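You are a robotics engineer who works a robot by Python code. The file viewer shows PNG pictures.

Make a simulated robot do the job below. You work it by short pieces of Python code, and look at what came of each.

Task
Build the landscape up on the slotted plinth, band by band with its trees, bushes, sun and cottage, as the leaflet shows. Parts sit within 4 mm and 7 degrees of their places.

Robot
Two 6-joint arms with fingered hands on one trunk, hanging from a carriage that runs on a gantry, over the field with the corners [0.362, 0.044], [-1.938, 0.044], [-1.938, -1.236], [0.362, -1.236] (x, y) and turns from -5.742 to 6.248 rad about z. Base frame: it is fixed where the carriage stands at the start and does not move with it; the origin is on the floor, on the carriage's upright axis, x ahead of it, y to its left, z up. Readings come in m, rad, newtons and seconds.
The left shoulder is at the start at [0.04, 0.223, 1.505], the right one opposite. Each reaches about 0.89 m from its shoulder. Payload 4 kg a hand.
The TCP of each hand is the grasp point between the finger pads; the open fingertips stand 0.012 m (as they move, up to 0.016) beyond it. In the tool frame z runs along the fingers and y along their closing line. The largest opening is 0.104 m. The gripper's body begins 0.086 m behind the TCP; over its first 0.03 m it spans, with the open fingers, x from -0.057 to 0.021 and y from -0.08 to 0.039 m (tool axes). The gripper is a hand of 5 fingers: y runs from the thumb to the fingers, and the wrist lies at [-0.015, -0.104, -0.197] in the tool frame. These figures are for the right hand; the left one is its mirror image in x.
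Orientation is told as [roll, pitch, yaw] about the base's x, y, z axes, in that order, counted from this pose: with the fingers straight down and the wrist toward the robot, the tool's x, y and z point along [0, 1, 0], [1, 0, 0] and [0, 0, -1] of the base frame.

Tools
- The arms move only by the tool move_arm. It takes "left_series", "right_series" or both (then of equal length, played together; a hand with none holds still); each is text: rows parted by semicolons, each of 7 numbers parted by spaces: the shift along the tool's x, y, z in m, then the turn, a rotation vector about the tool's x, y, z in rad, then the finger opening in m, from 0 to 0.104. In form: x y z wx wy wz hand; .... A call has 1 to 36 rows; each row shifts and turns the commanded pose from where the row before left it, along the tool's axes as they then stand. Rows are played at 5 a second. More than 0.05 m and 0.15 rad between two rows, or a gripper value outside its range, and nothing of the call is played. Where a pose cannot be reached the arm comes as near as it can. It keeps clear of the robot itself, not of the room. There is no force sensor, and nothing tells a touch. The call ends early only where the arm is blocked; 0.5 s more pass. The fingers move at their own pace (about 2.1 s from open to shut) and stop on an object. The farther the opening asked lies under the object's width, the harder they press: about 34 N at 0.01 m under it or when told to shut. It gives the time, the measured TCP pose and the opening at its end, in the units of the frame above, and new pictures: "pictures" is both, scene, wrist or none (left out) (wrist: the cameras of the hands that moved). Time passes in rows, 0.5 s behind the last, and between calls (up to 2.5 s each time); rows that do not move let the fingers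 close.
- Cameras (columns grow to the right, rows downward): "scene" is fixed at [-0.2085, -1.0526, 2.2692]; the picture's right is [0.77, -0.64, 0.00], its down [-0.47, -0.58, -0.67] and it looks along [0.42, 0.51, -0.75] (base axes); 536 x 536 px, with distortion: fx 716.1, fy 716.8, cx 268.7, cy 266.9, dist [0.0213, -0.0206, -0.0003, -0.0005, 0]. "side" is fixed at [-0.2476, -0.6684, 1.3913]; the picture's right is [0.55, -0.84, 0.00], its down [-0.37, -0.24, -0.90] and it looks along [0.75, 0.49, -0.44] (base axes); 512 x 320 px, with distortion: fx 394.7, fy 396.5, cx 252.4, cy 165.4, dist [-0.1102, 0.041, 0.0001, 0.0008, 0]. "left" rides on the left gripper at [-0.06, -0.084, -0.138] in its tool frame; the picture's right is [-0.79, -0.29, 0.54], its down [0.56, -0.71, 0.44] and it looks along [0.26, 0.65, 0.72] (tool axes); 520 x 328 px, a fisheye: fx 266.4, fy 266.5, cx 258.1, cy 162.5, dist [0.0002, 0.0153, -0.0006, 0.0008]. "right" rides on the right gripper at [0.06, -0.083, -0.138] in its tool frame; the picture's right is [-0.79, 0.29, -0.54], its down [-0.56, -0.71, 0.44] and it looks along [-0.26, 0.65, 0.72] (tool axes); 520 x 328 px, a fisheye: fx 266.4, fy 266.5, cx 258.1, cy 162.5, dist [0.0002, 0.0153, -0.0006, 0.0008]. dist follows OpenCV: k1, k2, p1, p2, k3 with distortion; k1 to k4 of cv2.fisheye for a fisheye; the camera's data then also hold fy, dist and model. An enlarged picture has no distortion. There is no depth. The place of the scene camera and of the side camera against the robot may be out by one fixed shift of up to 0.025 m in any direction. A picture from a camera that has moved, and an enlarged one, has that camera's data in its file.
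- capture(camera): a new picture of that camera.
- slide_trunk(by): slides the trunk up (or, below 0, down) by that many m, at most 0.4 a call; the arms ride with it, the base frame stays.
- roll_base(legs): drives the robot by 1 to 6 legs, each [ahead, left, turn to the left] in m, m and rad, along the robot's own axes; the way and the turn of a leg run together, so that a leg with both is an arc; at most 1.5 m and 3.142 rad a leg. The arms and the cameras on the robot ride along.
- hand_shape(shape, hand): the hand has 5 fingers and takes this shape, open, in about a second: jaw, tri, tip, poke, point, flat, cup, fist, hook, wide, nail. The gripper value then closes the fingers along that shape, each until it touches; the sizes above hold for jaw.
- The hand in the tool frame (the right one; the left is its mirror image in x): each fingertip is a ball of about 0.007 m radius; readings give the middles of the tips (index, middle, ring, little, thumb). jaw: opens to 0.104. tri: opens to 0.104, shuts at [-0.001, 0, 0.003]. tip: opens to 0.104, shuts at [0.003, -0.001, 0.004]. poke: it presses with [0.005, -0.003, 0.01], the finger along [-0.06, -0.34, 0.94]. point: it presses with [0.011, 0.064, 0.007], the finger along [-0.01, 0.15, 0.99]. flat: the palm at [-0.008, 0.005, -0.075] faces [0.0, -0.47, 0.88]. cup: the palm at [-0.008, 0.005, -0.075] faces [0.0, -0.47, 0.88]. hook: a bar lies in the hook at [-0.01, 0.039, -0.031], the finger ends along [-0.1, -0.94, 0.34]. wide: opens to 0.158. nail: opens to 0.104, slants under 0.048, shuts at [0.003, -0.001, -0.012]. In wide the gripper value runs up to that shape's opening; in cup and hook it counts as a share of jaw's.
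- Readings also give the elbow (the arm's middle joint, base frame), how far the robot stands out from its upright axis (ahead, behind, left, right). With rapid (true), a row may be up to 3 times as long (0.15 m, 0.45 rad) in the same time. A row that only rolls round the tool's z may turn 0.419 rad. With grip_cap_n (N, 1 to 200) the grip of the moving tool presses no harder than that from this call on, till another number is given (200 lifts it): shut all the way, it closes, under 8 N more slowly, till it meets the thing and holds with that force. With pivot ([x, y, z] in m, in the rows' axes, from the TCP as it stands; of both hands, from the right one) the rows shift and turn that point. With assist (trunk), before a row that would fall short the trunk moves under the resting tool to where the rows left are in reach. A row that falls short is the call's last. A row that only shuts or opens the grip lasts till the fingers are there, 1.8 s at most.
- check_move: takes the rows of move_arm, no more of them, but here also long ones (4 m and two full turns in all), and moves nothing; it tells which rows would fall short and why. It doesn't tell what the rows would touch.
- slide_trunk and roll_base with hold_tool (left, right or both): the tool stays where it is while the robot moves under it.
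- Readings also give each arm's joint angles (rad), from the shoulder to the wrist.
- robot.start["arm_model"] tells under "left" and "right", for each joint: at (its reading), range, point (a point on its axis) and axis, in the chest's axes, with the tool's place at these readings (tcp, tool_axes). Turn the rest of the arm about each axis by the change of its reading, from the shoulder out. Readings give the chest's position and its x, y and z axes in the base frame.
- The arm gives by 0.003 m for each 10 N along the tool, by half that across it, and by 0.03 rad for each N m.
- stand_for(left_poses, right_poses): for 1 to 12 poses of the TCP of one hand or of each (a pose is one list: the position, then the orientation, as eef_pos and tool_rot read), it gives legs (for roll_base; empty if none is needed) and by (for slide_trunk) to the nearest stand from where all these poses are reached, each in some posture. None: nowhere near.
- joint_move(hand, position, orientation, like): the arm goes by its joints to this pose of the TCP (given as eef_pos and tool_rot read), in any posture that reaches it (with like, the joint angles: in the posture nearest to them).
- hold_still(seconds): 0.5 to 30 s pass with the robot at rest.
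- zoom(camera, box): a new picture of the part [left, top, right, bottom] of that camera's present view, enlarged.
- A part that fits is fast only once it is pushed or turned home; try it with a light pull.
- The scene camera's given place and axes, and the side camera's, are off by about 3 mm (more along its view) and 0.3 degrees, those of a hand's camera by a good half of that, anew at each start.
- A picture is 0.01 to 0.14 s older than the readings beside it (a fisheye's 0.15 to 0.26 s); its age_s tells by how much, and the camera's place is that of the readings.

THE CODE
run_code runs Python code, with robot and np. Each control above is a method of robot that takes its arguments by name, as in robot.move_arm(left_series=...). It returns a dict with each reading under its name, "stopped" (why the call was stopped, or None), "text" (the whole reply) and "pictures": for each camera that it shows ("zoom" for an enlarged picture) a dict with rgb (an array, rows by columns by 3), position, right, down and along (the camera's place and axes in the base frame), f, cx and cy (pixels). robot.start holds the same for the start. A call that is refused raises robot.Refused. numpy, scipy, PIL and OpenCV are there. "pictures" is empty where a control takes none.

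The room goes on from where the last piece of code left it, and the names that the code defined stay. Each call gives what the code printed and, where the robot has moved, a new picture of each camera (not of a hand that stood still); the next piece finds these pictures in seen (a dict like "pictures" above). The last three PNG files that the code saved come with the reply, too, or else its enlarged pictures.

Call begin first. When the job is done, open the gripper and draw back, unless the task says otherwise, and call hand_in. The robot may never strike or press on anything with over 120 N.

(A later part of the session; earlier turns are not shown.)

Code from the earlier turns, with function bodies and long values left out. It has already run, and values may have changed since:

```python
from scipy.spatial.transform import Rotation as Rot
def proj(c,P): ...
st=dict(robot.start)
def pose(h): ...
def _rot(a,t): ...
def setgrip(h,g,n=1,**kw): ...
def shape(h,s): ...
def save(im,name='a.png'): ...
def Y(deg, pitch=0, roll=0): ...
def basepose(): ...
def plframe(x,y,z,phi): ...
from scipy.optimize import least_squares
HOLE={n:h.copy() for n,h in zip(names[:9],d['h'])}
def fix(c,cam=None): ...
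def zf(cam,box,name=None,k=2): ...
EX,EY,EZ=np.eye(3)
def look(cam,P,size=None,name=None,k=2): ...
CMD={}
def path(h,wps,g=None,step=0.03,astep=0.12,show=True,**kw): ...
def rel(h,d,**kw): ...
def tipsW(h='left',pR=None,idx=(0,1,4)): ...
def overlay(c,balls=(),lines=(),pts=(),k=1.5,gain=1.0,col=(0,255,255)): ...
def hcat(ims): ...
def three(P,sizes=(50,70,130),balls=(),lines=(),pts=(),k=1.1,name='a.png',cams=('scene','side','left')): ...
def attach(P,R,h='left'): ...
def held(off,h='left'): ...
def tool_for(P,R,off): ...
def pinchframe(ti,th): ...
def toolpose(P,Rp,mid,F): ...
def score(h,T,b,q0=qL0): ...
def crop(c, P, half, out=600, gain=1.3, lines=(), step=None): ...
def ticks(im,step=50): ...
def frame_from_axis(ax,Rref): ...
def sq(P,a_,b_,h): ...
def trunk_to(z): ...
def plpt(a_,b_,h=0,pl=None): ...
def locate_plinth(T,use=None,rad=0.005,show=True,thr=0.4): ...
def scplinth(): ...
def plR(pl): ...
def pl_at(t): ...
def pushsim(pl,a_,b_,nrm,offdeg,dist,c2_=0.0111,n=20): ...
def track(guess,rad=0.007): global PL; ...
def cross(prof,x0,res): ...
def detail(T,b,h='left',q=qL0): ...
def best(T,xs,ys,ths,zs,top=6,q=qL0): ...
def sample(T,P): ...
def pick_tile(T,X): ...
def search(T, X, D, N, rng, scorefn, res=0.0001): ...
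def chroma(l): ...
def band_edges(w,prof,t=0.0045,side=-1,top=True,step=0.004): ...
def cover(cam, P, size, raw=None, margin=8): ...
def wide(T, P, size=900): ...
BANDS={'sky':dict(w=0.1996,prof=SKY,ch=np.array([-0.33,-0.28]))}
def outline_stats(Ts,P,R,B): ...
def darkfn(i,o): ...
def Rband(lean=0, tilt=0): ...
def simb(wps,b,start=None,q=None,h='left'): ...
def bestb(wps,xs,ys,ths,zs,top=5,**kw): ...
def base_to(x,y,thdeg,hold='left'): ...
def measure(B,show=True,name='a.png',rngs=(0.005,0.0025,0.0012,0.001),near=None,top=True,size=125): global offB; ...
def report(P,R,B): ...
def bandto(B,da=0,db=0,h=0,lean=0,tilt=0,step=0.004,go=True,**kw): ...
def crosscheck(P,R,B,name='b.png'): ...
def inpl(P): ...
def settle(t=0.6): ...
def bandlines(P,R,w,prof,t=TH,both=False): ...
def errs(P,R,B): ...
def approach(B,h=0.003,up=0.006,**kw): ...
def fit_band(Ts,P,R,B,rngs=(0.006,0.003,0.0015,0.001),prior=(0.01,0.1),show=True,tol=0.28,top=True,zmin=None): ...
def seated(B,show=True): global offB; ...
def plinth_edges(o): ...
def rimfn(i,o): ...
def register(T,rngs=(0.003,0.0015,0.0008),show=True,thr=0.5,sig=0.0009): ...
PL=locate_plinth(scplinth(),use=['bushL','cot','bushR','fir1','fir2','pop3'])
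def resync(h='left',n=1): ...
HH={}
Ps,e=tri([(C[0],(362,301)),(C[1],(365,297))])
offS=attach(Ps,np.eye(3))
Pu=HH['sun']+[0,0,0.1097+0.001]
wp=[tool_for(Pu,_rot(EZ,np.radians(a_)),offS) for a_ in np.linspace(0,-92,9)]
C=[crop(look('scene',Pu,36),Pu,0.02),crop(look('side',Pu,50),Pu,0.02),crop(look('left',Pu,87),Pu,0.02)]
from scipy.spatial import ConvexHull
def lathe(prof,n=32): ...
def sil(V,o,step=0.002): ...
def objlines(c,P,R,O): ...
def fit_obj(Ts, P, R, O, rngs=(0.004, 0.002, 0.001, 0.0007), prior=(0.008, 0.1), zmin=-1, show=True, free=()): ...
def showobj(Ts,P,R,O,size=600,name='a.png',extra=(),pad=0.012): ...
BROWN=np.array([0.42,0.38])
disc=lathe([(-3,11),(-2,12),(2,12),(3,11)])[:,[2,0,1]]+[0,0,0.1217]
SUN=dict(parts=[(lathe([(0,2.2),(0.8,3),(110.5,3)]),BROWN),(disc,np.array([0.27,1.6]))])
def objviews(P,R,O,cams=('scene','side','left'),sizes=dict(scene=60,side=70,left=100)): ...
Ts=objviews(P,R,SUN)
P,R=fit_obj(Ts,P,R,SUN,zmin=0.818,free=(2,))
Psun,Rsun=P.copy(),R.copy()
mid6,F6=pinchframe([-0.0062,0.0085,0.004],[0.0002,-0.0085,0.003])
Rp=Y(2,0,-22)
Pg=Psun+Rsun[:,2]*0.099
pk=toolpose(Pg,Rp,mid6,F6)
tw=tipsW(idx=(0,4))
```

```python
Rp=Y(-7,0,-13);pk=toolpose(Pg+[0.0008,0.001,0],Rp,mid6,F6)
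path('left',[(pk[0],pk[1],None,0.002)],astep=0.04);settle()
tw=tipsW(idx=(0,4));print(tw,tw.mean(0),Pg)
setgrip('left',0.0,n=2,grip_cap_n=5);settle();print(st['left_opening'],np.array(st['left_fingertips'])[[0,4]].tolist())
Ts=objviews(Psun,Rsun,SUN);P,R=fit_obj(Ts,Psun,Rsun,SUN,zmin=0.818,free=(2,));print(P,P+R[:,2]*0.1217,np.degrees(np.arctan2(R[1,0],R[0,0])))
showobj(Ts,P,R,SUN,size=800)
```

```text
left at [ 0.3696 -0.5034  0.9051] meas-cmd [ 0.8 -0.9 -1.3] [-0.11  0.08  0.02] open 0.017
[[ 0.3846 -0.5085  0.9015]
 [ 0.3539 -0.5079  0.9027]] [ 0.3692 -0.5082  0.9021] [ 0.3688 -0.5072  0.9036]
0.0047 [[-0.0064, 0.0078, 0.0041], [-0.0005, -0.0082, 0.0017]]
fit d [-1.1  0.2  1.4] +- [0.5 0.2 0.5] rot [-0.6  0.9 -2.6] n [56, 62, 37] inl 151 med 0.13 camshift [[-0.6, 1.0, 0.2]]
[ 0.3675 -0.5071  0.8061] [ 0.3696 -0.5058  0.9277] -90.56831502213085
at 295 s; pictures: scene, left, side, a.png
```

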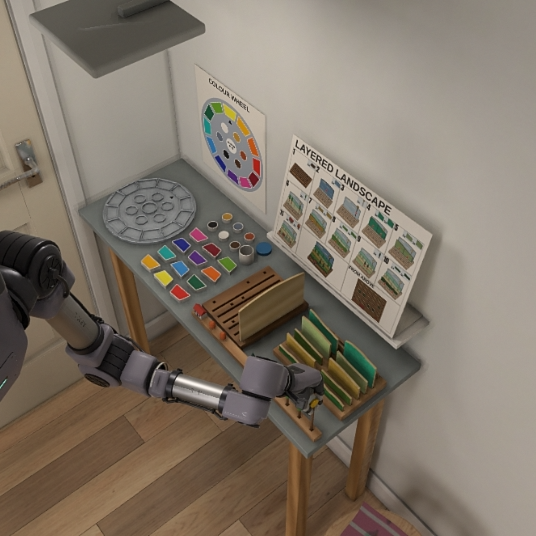

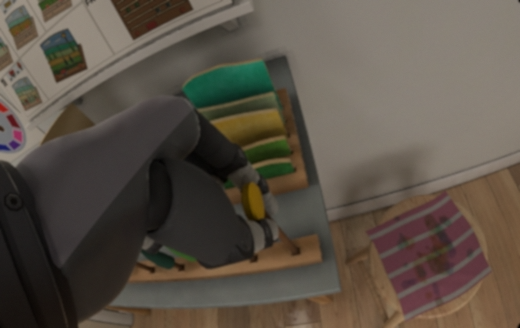

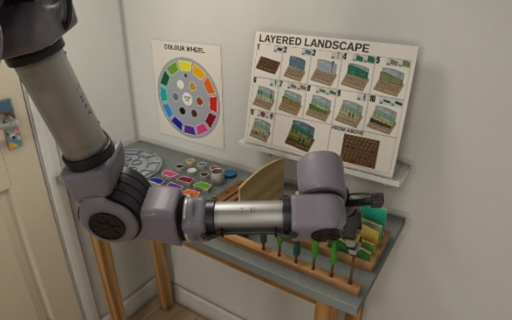

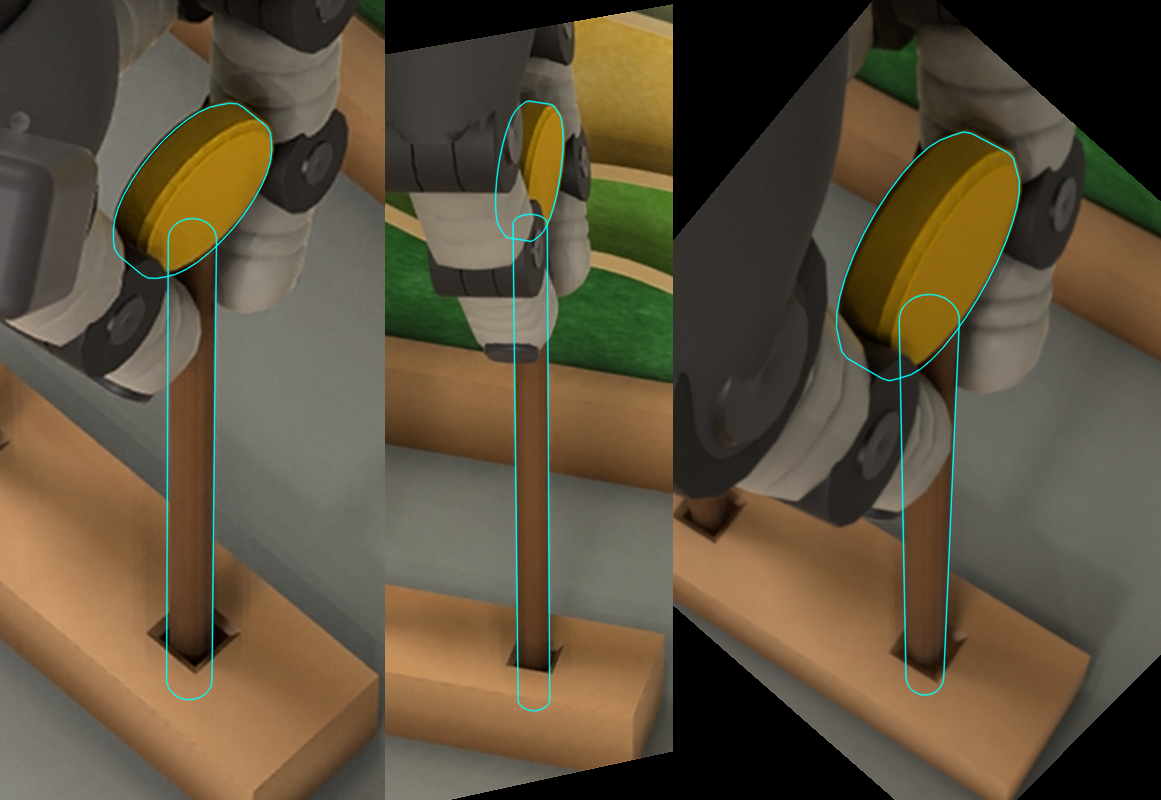

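```python
import inspect, types
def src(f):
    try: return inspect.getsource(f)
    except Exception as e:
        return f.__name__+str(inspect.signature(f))
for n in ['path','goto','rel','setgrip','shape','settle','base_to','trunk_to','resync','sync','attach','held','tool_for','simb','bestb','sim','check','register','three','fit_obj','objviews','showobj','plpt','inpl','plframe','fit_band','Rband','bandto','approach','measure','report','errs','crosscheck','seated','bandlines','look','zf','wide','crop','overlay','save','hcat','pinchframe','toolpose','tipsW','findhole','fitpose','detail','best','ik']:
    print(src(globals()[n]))
print(st.keys())
```

```text
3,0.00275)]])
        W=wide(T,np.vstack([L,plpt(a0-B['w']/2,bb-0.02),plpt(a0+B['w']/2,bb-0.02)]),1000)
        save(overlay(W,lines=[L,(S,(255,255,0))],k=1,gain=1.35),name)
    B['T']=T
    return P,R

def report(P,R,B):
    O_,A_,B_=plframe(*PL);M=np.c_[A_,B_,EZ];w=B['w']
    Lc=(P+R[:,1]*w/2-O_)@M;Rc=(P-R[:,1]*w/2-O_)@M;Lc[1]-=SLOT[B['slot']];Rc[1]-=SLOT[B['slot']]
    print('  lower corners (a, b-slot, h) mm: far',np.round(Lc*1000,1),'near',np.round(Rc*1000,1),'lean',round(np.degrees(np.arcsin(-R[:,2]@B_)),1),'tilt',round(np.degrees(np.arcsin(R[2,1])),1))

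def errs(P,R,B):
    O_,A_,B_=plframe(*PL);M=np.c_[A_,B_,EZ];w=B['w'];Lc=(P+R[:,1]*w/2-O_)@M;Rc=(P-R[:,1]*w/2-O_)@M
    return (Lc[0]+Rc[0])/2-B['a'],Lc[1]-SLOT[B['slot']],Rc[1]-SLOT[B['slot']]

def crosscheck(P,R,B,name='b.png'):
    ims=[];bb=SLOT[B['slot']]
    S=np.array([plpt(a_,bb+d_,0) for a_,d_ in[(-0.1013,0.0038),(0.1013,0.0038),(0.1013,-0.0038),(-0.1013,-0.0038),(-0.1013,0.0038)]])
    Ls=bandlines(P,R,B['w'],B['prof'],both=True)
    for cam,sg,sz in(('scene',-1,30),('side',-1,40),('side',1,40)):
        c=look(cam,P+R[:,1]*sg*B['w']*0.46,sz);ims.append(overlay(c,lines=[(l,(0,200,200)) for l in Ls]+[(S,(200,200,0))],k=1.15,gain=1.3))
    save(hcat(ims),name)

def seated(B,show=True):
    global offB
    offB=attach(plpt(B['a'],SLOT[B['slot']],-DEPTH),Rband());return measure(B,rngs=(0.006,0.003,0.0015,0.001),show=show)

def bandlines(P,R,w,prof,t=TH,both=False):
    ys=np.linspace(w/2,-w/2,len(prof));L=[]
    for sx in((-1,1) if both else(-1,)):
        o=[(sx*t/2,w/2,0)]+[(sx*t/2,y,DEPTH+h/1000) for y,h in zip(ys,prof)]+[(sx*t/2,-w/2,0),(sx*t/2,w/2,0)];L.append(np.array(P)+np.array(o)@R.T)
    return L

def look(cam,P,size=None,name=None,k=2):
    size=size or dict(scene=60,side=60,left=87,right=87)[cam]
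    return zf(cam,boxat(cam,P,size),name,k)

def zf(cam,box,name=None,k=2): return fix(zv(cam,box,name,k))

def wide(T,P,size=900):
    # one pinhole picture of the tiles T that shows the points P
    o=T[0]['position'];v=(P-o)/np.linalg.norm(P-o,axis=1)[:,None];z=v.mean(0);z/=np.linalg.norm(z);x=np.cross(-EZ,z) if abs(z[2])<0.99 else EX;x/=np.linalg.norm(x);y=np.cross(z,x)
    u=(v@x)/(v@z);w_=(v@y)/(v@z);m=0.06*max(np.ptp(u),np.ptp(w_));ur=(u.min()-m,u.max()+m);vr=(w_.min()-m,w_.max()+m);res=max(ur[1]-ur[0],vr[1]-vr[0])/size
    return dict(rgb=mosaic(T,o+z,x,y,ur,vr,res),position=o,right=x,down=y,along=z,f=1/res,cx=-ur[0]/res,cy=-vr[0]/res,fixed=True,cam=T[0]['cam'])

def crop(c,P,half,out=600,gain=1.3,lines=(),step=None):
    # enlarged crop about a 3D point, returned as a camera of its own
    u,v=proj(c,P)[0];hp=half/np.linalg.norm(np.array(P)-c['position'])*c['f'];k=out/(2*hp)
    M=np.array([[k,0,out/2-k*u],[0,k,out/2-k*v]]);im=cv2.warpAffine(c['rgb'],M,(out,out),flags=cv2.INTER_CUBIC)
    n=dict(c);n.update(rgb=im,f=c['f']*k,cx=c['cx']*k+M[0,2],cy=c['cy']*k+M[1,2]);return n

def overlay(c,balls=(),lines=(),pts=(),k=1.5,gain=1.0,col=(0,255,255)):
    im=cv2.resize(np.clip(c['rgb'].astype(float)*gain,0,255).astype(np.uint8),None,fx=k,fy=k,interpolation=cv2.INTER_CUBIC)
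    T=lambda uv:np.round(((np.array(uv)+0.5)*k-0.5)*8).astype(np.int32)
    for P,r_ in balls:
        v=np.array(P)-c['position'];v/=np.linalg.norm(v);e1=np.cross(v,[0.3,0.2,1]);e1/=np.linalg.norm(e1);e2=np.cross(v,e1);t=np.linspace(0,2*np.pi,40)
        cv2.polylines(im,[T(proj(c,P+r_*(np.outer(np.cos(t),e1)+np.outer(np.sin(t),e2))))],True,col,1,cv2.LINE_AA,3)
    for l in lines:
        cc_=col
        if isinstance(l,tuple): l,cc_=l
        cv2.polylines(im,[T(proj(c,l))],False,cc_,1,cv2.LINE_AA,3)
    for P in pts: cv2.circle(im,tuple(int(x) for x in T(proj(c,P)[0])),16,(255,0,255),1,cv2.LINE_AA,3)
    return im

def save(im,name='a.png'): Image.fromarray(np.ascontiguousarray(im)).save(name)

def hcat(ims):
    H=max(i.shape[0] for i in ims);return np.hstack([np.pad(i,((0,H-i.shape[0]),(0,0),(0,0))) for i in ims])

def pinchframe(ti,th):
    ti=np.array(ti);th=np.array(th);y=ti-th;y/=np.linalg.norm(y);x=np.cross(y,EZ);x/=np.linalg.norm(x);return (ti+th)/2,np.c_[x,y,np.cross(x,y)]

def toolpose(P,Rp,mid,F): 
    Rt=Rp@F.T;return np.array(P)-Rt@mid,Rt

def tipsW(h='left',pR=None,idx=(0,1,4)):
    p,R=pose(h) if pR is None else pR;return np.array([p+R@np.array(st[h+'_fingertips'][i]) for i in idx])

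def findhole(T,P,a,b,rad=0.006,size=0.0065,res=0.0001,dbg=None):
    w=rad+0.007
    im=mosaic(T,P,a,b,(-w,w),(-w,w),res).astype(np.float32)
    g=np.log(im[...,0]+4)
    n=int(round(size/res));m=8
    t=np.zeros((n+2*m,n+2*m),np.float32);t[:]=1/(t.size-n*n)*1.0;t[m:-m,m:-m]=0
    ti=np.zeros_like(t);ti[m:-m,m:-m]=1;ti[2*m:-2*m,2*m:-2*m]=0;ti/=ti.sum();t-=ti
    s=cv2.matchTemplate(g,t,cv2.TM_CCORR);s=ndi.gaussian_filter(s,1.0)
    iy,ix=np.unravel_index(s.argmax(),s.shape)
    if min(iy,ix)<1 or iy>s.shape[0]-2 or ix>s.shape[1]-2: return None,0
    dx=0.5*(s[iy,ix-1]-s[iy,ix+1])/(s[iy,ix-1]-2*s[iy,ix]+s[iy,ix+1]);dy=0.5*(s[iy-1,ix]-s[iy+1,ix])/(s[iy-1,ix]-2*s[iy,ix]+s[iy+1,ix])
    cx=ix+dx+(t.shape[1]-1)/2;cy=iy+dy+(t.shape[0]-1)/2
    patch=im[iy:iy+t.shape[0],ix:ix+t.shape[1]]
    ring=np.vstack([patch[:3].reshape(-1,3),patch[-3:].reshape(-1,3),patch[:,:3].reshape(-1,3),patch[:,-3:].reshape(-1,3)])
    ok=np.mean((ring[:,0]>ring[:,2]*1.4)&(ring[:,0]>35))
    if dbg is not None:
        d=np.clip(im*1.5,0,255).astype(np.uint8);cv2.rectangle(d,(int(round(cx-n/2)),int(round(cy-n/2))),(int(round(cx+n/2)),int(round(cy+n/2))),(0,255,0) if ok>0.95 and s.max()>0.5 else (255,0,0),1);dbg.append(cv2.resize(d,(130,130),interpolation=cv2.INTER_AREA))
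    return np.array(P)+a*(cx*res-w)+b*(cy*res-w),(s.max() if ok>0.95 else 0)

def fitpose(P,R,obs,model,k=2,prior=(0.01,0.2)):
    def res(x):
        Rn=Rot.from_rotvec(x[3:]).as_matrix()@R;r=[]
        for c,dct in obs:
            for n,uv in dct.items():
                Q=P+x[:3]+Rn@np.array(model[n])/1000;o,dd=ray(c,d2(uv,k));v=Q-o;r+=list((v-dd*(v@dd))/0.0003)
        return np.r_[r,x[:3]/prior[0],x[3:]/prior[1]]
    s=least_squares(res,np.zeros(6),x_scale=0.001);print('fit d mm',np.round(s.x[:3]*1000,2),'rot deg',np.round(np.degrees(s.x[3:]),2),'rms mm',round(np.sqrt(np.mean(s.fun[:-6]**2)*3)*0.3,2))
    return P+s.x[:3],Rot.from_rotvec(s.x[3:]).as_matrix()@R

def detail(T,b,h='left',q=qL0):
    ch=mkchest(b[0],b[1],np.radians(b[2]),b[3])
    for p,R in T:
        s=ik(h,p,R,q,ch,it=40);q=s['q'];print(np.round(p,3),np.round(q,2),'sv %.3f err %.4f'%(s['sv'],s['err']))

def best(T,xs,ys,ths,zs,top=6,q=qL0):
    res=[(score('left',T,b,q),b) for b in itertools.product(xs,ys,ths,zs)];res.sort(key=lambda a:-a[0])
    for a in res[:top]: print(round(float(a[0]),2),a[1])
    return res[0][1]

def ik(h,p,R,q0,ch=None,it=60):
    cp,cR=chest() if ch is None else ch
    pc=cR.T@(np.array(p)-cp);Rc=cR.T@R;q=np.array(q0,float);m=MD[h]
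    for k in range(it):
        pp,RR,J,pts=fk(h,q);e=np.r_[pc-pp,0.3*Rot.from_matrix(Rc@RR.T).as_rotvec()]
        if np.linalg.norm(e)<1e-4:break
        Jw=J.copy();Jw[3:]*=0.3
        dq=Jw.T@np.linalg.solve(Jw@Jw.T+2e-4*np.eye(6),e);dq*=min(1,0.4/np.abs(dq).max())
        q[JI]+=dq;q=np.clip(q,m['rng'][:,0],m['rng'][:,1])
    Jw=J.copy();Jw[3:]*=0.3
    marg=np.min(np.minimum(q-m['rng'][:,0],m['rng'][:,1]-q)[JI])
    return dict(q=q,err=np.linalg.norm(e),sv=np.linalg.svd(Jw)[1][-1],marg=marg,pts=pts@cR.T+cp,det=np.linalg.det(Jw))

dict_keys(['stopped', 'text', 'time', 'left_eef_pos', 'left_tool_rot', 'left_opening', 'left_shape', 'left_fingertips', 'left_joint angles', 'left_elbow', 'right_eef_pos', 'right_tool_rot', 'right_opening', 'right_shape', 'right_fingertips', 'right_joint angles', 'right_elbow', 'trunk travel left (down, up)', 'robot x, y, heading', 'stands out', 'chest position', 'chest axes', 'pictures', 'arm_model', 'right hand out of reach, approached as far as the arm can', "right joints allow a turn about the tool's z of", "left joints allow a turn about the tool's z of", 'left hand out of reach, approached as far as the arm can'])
at 295 s; pictures: none, as the robot has not moved
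```

```python
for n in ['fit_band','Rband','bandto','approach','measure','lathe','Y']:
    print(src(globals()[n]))
print(BANDS); print(SUN.keys() if isinstance(SUN,dict) else type(SUN)); print(P,R); print(pose('left')); print(st['left_joint angles'])
```

```text
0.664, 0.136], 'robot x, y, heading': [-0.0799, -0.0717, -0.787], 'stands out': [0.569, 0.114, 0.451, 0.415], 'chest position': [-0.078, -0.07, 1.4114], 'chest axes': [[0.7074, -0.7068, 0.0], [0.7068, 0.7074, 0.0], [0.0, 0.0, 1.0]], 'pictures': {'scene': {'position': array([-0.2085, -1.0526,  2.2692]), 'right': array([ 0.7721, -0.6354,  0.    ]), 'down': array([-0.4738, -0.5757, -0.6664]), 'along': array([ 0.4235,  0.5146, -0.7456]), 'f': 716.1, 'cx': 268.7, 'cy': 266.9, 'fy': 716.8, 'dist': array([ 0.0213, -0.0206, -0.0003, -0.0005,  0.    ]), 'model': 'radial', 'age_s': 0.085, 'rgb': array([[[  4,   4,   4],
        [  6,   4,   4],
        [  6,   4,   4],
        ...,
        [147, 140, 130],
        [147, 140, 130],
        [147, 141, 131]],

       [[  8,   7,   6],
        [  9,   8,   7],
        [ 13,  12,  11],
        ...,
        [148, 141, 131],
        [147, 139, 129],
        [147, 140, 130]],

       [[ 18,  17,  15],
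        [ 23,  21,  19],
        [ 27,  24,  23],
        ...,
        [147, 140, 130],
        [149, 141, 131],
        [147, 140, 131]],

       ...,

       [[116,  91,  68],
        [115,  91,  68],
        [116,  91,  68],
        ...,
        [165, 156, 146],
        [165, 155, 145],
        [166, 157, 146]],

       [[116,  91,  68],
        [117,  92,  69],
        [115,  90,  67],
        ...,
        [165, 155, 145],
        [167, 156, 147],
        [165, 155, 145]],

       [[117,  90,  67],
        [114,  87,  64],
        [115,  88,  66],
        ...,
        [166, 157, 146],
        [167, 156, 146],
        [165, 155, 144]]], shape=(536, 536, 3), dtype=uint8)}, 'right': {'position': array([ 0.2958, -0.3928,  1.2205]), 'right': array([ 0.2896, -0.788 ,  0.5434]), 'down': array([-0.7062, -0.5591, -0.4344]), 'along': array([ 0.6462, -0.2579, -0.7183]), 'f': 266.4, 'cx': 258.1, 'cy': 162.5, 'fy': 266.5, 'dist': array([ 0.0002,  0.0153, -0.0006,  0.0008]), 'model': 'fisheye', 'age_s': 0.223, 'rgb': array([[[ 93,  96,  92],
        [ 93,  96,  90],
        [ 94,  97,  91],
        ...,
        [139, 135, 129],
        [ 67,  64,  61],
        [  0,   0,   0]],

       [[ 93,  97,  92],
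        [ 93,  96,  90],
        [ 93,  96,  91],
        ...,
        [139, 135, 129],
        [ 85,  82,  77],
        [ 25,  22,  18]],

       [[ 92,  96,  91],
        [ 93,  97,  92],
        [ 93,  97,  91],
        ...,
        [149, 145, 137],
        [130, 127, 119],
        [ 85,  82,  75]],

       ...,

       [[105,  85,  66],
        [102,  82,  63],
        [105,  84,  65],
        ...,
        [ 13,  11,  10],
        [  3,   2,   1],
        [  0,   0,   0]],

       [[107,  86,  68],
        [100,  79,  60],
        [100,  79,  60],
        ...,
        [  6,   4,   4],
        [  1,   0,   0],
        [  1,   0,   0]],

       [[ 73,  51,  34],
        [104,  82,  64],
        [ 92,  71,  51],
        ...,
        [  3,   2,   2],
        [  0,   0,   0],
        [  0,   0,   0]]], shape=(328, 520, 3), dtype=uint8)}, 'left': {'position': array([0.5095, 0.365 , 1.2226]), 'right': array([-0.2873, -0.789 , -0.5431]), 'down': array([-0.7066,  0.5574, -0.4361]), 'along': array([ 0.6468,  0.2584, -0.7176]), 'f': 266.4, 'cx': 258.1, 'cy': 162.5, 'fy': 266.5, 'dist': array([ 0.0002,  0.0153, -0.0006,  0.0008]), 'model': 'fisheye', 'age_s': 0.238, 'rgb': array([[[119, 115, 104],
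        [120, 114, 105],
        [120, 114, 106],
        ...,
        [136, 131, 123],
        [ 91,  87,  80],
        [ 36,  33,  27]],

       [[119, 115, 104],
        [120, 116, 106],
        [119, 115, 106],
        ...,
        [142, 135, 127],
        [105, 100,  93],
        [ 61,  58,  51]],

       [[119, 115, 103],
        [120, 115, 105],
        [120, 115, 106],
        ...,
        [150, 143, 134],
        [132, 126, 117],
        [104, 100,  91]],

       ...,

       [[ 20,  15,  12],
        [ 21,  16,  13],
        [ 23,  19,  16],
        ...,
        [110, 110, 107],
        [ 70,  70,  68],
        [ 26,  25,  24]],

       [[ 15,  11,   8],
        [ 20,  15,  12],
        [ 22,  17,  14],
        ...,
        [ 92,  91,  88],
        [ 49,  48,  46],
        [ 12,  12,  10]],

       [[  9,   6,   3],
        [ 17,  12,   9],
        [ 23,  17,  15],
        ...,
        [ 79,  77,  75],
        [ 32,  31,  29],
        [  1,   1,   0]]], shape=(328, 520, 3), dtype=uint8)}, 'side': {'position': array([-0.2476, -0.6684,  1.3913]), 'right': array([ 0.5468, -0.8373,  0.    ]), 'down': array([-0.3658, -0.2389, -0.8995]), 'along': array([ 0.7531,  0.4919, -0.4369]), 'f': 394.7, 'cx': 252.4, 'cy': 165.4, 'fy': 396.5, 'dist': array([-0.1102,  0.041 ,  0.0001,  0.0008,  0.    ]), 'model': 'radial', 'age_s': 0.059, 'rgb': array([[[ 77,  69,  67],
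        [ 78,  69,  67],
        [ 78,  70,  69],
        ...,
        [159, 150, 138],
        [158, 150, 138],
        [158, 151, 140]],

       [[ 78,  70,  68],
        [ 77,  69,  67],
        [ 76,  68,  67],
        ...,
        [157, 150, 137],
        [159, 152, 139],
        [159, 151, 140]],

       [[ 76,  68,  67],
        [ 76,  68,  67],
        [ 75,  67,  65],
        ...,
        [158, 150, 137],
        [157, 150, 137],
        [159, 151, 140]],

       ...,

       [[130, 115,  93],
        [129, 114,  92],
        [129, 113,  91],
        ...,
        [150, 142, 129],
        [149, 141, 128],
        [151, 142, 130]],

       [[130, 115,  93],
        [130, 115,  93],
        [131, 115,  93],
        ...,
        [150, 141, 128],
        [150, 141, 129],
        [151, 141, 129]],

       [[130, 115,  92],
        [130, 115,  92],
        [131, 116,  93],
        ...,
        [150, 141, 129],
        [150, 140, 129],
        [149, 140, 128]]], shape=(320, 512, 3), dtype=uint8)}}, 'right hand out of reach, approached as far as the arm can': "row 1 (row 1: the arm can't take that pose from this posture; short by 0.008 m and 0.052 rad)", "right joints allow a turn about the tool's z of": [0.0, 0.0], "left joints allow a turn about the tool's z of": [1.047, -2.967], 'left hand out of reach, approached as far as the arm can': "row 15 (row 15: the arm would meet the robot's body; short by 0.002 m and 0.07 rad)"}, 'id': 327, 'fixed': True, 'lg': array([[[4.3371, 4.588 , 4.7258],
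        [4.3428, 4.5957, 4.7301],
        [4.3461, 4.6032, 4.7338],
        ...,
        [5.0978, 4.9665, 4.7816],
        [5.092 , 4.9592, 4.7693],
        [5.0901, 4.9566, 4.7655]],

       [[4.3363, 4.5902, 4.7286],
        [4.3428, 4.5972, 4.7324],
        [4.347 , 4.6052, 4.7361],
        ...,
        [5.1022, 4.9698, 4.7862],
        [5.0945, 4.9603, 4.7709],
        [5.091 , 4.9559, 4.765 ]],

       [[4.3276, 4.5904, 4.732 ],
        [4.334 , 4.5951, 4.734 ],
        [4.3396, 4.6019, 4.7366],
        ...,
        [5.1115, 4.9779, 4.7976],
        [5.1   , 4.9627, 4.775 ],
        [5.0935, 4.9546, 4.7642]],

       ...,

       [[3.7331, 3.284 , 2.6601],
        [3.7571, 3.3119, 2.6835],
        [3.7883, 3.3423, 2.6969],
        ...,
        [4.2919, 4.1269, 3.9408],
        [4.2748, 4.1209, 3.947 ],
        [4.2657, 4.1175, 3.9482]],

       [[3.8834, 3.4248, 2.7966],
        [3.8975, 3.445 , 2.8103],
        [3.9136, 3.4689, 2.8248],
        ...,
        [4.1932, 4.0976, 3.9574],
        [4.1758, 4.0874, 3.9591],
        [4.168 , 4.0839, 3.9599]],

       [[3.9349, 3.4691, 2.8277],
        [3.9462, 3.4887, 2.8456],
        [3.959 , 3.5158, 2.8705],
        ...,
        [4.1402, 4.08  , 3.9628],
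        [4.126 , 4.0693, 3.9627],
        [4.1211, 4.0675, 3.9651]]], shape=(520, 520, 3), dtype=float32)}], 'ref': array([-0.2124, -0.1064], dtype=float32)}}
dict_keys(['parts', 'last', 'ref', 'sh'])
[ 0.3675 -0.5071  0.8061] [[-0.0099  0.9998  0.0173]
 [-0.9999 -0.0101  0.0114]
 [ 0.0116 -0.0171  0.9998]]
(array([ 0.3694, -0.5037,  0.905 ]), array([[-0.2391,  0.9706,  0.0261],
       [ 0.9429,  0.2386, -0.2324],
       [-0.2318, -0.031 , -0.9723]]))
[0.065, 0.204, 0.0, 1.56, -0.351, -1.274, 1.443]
at 295 s; pictures: none, as the robot has not moved
```

```python
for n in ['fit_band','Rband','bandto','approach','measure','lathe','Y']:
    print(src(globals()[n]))
print({k:{kk:vv for kk,vv in v.items() if kk not in('T','last')} for k,v in BANDS.items()})
print([ (V.shape,V.min(0),V.max(0),c) for V,c in SUN['parts']]); print(basepose(),CMD['left'],PL)
```

```text
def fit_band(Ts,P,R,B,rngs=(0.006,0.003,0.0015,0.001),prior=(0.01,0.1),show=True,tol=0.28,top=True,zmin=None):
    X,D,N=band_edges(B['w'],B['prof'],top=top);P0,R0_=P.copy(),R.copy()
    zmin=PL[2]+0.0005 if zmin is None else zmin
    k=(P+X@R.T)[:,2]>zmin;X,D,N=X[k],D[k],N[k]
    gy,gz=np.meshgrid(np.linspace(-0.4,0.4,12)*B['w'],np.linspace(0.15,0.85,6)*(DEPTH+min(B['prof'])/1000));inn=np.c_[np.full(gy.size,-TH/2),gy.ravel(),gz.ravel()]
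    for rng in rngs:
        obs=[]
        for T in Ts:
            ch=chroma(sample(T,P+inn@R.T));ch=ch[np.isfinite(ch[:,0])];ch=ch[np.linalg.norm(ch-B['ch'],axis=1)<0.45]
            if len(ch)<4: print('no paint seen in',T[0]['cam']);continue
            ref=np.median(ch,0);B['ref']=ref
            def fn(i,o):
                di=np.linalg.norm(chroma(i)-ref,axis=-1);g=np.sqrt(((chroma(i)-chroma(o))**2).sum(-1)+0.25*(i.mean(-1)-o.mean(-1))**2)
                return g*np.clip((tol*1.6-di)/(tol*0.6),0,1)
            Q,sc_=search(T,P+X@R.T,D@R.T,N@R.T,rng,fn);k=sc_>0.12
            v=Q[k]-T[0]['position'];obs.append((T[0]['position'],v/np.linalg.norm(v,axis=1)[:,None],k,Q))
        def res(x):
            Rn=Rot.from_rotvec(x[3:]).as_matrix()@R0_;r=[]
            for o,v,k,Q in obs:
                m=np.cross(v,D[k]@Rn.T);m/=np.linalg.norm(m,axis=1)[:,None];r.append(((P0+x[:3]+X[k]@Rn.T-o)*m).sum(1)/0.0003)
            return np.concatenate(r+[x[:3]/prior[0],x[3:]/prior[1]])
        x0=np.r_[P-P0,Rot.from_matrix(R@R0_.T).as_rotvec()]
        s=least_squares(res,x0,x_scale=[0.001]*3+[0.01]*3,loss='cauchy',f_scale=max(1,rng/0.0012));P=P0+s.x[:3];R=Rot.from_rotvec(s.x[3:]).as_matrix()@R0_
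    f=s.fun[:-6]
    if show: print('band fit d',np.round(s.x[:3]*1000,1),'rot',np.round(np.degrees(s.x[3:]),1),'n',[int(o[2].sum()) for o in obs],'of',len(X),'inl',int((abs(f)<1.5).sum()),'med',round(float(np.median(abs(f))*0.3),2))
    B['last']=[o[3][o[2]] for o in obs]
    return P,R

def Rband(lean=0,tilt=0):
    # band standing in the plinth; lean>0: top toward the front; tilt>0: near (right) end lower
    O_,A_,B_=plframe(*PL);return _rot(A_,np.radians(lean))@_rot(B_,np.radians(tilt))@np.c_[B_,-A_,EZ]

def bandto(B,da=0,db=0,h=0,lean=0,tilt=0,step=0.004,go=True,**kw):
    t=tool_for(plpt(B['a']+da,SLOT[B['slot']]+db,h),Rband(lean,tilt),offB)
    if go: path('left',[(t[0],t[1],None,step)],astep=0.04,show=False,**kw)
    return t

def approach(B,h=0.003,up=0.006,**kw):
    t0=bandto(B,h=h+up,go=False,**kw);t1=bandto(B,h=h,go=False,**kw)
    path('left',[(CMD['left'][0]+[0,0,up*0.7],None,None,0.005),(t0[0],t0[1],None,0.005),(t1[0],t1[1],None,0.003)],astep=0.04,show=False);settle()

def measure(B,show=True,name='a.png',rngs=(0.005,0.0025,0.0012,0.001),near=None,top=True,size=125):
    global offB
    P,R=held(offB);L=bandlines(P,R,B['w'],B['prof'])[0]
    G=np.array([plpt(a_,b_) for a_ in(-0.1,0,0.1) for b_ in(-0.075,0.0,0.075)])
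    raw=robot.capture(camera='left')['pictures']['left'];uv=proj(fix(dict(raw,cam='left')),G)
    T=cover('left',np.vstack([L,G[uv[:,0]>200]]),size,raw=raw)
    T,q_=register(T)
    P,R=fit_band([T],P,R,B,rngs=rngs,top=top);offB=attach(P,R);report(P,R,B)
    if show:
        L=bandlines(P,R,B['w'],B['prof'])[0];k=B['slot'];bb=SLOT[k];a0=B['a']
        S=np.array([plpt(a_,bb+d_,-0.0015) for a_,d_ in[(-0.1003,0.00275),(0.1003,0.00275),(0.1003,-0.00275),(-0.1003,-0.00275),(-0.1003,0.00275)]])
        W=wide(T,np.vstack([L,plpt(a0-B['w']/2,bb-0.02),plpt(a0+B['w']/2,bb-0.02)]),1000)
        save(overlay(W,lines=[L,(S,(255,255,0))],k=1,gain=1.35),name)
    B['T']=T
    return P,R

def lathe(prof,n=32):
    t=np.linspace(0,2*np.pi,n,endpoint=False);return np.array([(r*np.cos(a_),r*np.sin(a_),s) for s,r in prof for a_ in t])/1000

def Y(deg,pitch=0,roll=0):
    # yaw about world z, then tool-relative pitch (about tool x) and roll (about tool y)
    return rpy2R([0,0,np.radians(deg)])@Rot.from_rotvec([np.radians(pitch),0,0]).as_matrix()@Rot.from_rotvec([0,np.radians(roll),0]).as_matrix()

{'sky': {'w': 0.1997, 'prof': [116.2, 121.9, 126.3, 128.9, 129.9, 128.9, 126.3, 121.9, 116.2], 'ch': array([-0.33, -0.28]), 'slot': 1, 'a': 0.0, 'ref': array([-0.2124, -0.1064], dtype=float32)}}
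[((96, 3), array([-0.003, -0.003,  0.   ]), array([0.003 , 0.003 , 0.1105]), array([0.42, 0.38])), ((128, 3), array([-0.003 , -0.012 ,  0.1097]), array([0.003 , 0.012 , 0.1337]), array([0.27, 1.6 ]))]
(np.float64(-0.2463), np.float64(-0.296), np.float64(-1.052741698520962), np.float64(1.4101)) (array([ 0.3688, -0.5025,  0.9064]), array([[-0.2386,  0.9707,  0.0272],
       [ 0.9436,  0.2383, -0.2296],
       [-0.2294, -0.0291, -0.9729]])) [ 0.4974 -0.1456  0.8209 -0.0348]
at 295 s; pictures: none, as the robot has not moved
```

```python
for B in BANDS.values(): B.pop('T',None)
resync();off=attach(P,R)
Hs=plpt(*[v for v in (HOLE['sun'] if abs(HOLE['sun'][0])<1 else np.array(HOLE['sun'])/1000)]);print(Hs,HOLE['sun'])
Rs=Rband()
up=tool_for(P+[0,0,0.03],R,off);t1=tool_for(Hs+[0,0.04,0.04],Rs,off);t2=tool_for(Hs+[0,0,0.005],Rs,off);t3=tool_for(Hs+[0,0,-0.012],Rs,off)
print(t3, Rot.from_matrix(R.T@Rs).magnitude())
print(simb([up],(-0.246,-0.296,-60,1.41)))
bestb([t1,t2,t3],[-0.3,-0.25,-0.2,-0.15,-0.1],[-0.3,-0.2,-0.1,0],[-75,-60,-45,-30],[1.41],start=t1,top=10)
c=fix(dict(robot.capture(camera='scene')['pictures']['scene'],cam='scene'))
z=zf('scene',[180,100,440,360]);save(overlay(z,k=1.5,gain=1.2))
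```

```text
[ 0.4334 -0.2023  0.8209] [0.0619 0.0589]
(array([ 0.4339, -0.2001,  0.9079]), array([[-0.2123,  0.9765,  0.0367],
       [ 0.951 ,  0.2151, -0.2219],
       [-0.2246, -0.0122, -0.9744]])) 0.03228799743946342
(np.float64(1.166259169191562), (np.float64(0.13588107457168758), np.float64(0.6013077507574686), np.float64(1.8835717833272182e-05), np.float64(0.19987775075746858)))
1.32 [0.132 0.703 0.    0.302] (-0.25, -0.3, -30, 1.41)
1.28 [0.128 0.715 0.    0.314] (-0.3, -0.3, -30, 1.41)
1.25 [0.125 0.667 0.    0.326] (-0.25, 0, -60, 1.41)
1.22 [0.122 0.601 0.    0.246] (-0.2, 0, -60, 1.41)
1.21 [0.121 0.639 0.    0.238] (-0.3, -0.1, -45, 1.41)
1.2 [0.12  0.75  0.    0.384] (-0.3, 0, -60, 1.41)
1.2 [0.12  0.679 0.    0.278] (-0.2, -0.3, -30, 1.41)
1.19 [0.119 0.848 0.    0.447] (-0.3, -0.2, -45, 1.41)
1.12 [0.131 0.587 0.    0.186] (-0.25, -0.1, -45, 1.41)
1.09 [0.109 0.733 0.    0.417] (-0.25, -0.2, -45, 1.41)
at 295 s; pictures: a.png
```

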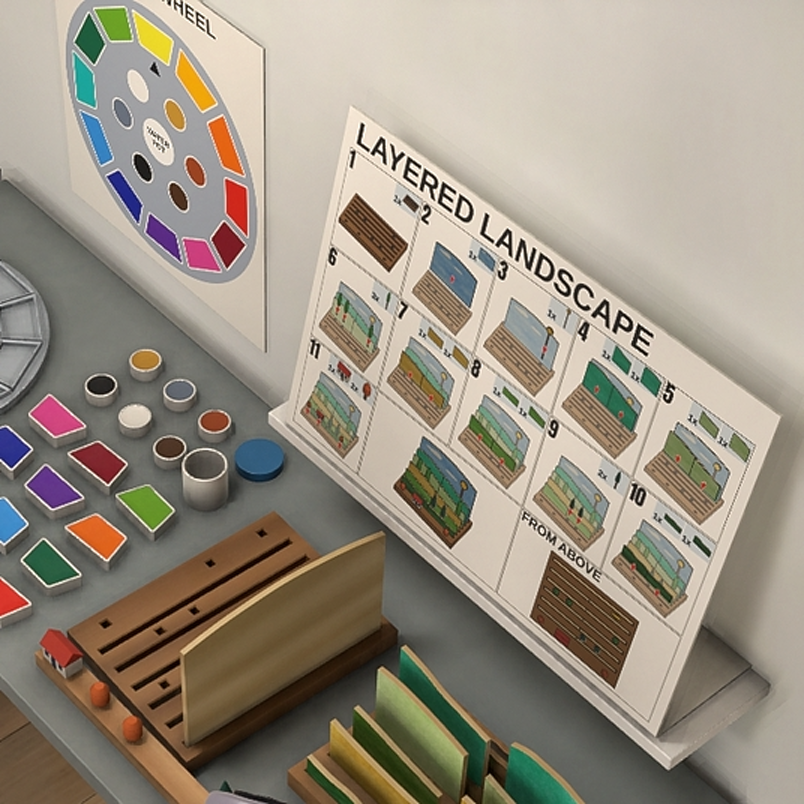

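```python
w1=tool_for([P[0],P[1],0.925],R,off);w2=tool_for([0.36,-0.15,0.925],Rs,off);w3=tool_for(Hs+[0,0.04,0.10],Rs,off)
for b in [(-0.246,-0.296,-60,1.41),(-0.25,-0.3,-45,1.41),(-0.25,-0.3,-30,1.41),(-0.3,-0.3,-30,1.41),(-0.28,-0.3,-40,1.41)]:
    print(b,np.round(simb([w1],b)[1],3),np.round(simb([w1,w2,w3,t1,t2,t3],b)[1],3))
path('left',[(CMD['left'][0]+[0,0,0.016],None,None,0.004),(CMD['left'][0]+[0,0,0.035],None,None,0.008)]);settle()
P,R=held(off);Ts=objviews(P,R,SUN);P,R=fit_obj(Ts,P,R,SUN,zmin=0.818,free=(2,));print(P,R[:,2],np.degrees(np.arctan2(R[1,0],R[0,0])))
showobj(Ts,P,R,SUN)
```

```text
(-0.246, -0.296, -60, 1.41) [0.118 0.382 0.    0.2  ] [0.017 0.258 0.041 0.2  ]
(-0.25, -0.3, -45, 1.41) [ 0.122  0.294  0.    -0.107] [ 0.032  0.294  0.057 -0.107]
(-0.25, -0.3, -30, 1.41) [ 0.094  0.013  0.    -0.389] [ 0.078  0.013  0.    -0.389]
(-0.3, -0.3, -30, 1.41) [ 0.072  0.107  0.    -0.295] [ 0.072  0.107  0.    -0.295]
(-0.28, -0.3, -40, 1.41) [ 0.108  0.251  0.    -0.15 ] [ 0.021  0.251  0.039 -0.15 ]
left at [ 0.3674 -0.5029  0.9396] meas-cmd [-2.3  0.9 -0.4] [ 0.04 -0.03 -0.03] open 0.0046
fit d [-1.4  3.4  1.3] +- [0.3 0.1 0.4] rot [ 1.5  0.  -0.4] n [66, 74, 43] inl 178 med 0.12 camshift [[-0.7, -0.0, -0.2]]
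[ 0.3661 -0.5037  0.8424] [ 0.0174 -0.0153  0.9997] -90.97508754201125
at 298 s; pictures: scene, left, side, a.png
```

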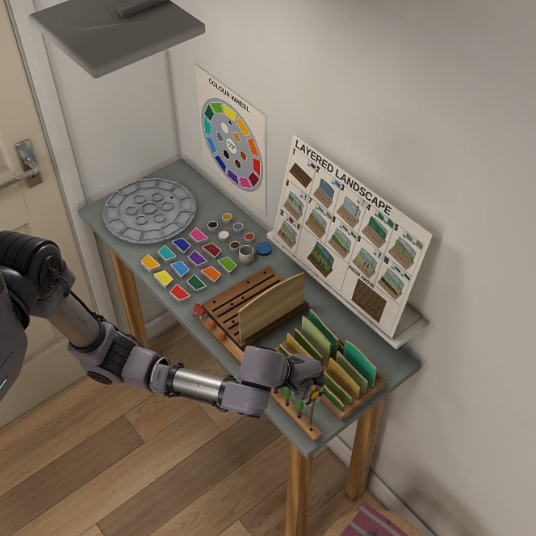

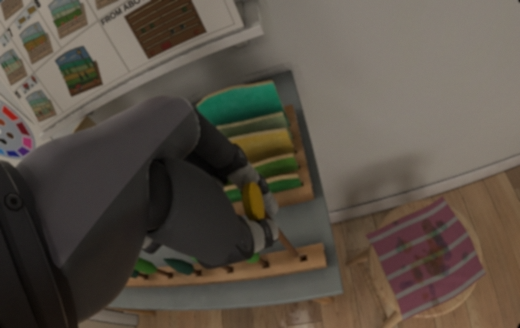

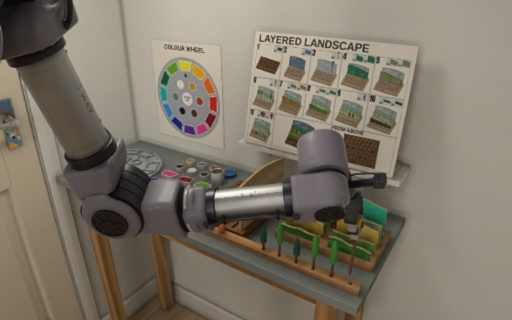

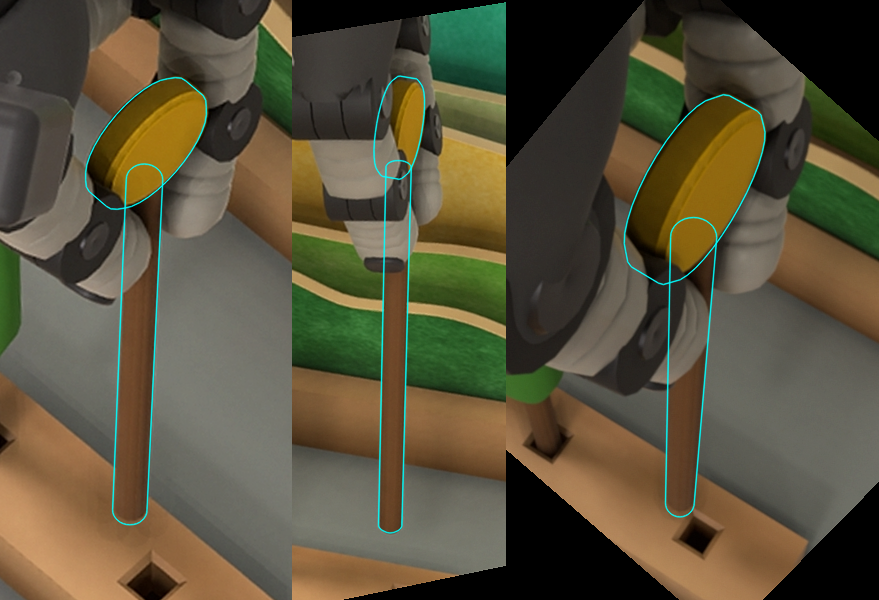

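```python
off=attach(P,R)
w1=tool_for([P[0],P[1],0.925],R,off);wm=tool_for([0.36,-0.33,0.925],Rs,off);w2=tool_for([0.36,-0.15,0.925],Rs,off);w3=tool_for(Hs+[0,0.04,0.10],Rs,off)
t1=tool_for(Hs+[0,0.04,0.04],Rs,off);t2=tool_for(Hs+[0,0,0.005],Rs,off);t3=tool_for(Hs+[0,0,-0.012],Rs,off)
print(simb([w1,wm],(-0.246,-0.296,-60,1.41)))
bestb([w2,w3,t1,t2,t3],[-0.3,-0.25,-0.2],[-0.3,-0.2,-0.1,0],[-60,-52,-45,-38],[1.41],start=wm,top=6)
```

```text
(-1, (np.float64(0.009747060934806923), np.float64(0.2069941043993727), np.float64(0.0350655989125962), np.float64(0.21757477981554704)))
0.91 [0.092 0.469 0.    0.124] (-0.3, 0, -60, 1.41)
0.79 [0.079 0.501 0.    0.099] (-0.3, -0.1, -52, 1.41)
0.59 [0.089 0.407 0.    0.028] (-0.25, 0, -60, 1.41)
0.58 [0.058 0.486 0.    0.136] (-0.3, -0.2, -45, 1.41)
0.48 [ 0.072  0.386  0.    -0.005] (-0.25, -0.1, -52, 1.41)
0.44 [0.044 0.338 0.    0.034] (-0.25, -0.2, -45, 1.41)
at 298 s; pictures: none, as the robot has not moved
```

```python
print(st['trunk travel left (down, up)'])
wm0=tool_for([0.36,-0.45,0.925],Rs,off)
bestb([w1,wm0],[-0.36,-0.32,-0.28,-0.246],[-0.3,-0.2],[-70,-60,-50],[1.41,1.48],top=4)
bestb([w2,w3,t1,t2,t3],[-0.38,-0.34,-0.3,-0.25],[-0.3,-0.2,-0.1,0],[-60,-52,-45],[1.41,1.48],start=wm0,top=6)
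```

```text
[-0.664, 0.136]
1.22 [0.122 0.553 0.    0.243] (-0.246, -0.2, -70, 1.48)
1.21 [0.121 0.682 0.    0.302] (-0.32, -0.3, -60, 1.48)
1.2 [0.12  0.599 0.    0.298] (-0.28, -0.2, -70, 1.48)
1.2 [0.12  0.626 0.    0.247] (-0.28, -0.3, -60, 1.48)
0.78 [0.078 0.546 0.    0.145] (-0.34, -0.1, -60, 1.48)
0.72 [0.072 0.489 0.    0.088] (-0.3, -0.1, -60, 1.48)
0.68 [0.068 0.519 0.    0.117] (-0.34, -0.2, -52, 1.48)
0.66 [0.068 0.448 0.    0.047] (-0.38, -0.1, -52, 1.41)
0.64 [0.064 0.568 0.    0.166] (-0.38, -0.2, -52, 1.48)
0.62 [0.062 0.594 0.    0.192] (-0.38, -0.1, -60, 1.48)
at 298 s; pictures: none, as the robot has not moved
```

```python
path('left',[(w1[0],w1[1],None,0.02)])
base_to(-0.255,0.02,-60.3,hold=None);settle();resync();print(basepose(),held(off)[0])
w2=tool_for([0.36,-0.15,0.915],Rs,off);w3=tool_for(Hs+[0,0.04,0.08],Rs,off)
b=basepose();print(simb([w2,w3,t1,t2,t3],(b[0],b[1],np.degrees(b[2]),b[3])))
```

```text
left at [ 0.3694 -0.5034  1.0228] meas-cmd [-0.3  0.4  0.2] [-0.02 -0.04 -0.02] open 0.0039
base [ -0.252   0.018 -60.587   1.411] left [0.3622, -0.1919, 1.0221] [-0.23, 0.03, 0.238]
(np.float64(-0.2516), np.float64(0.0186), np.float64(-1.057442683206748), np.float64(1.4108)) [ 0.3583 -0.191   0.925 ]
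(np.float64(1.0042159250061389), (np.float64(0.1004215925006139), np.float64(0.3827860574279882), np.float64(8.014734650129654e-05), np.float64(0.26958418759460706)))
at 302 s; pictures: scene, right, left, side
```

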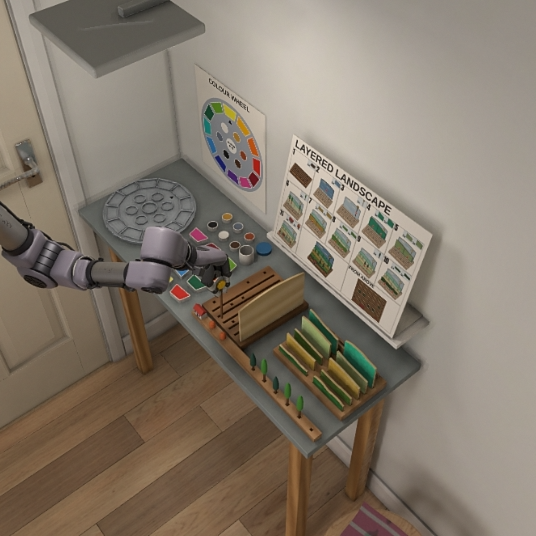

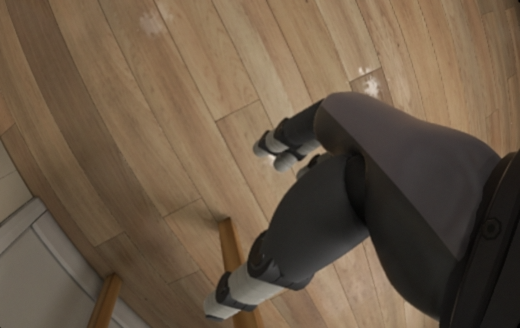

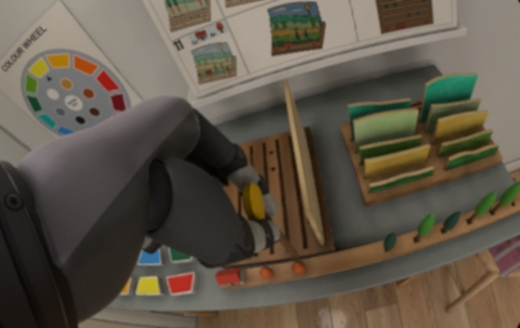

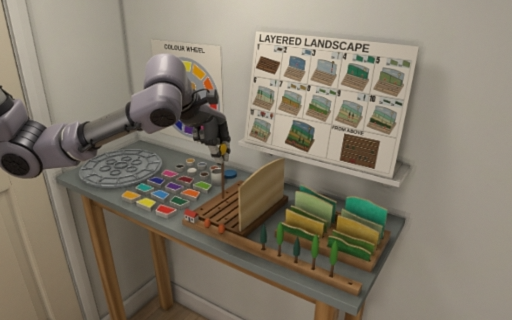

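```python
ta=tool_for(Hs+[0,0.035,0.008],Rs,off)
path('left',[(w2[0],w2[1]),(w3[0],w3[1]),(ta[0],ta[1],None,0.015)]);settle()
def plviews(P,R,O,cams=('scene','side','left'),size=125):
    V=np.vstack([P+v@R.T for v,_ in O['parts']])[::7];Ts=[]
    for c in cams:
        if c!='left': Ts.append(cover(c,V,dict(scene=60,side=70)[c],margin=6))
        else:
            G=np.array([plpt(a_,b_) for a_ in(-0.1,0,0.1) for b_ in(-0.075,0.0,0.075)])
            raw=robot.capture(camera='left')['pictures']['left'];uv=proj(fix(dict(raw,cam='left')),G)
            T=cover('left',np.vstack([V,G[uv[:,0]>200]]),size,raw=raw);T,_=register(T);Ts.append(T)
    return Ts
def holelines(H,s=0.00325,col=(255,255,0)):
    O_,A_,B_=plframe(*PL);return (np.array([H+A_*a*s+B_*b*s for a,b in[(1,1),(1,-1),(-1,-1),(-1,1),(1,1)]]),col)
P,R=held(off);Ts=plviews(P,R,SUN);P,R=fit_obj(Ts,P,R,SUN,zmin=0.822,free=(2,));print(inpl(P),R[:,2],np.degrees(np.arctan2(R[1,0],R[0,0])))
showobj(Ts,P,R,SUN,size=800,extra=[holelines(Hs)],pad=0.04)
```

```text
left at [ 0.4339 -0.1666  0.9268] meas-cmd [-1.5 -0.7  0.2] [-0.05  0.08 -0.06] open 0.0039
cam reg d [0.  0.7 0.7] [ 0.07 -0.04  0.07] n 146 inl 120 med 0.08
fit d [-0.4 -1.2 -2.8] +- [0.3 0.2 0.3] rot [0.5 0.5 1.2] n [58, 94, 44] inl 181 med 0.11 camshift [[-0.1, 0.1, 0.0]]
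[63.46 25.15  5.22] [ 0.0091 -0.0093  0.9999] -90.7979621963598
at 306 s; pictures: scene, left, side, a.png
```

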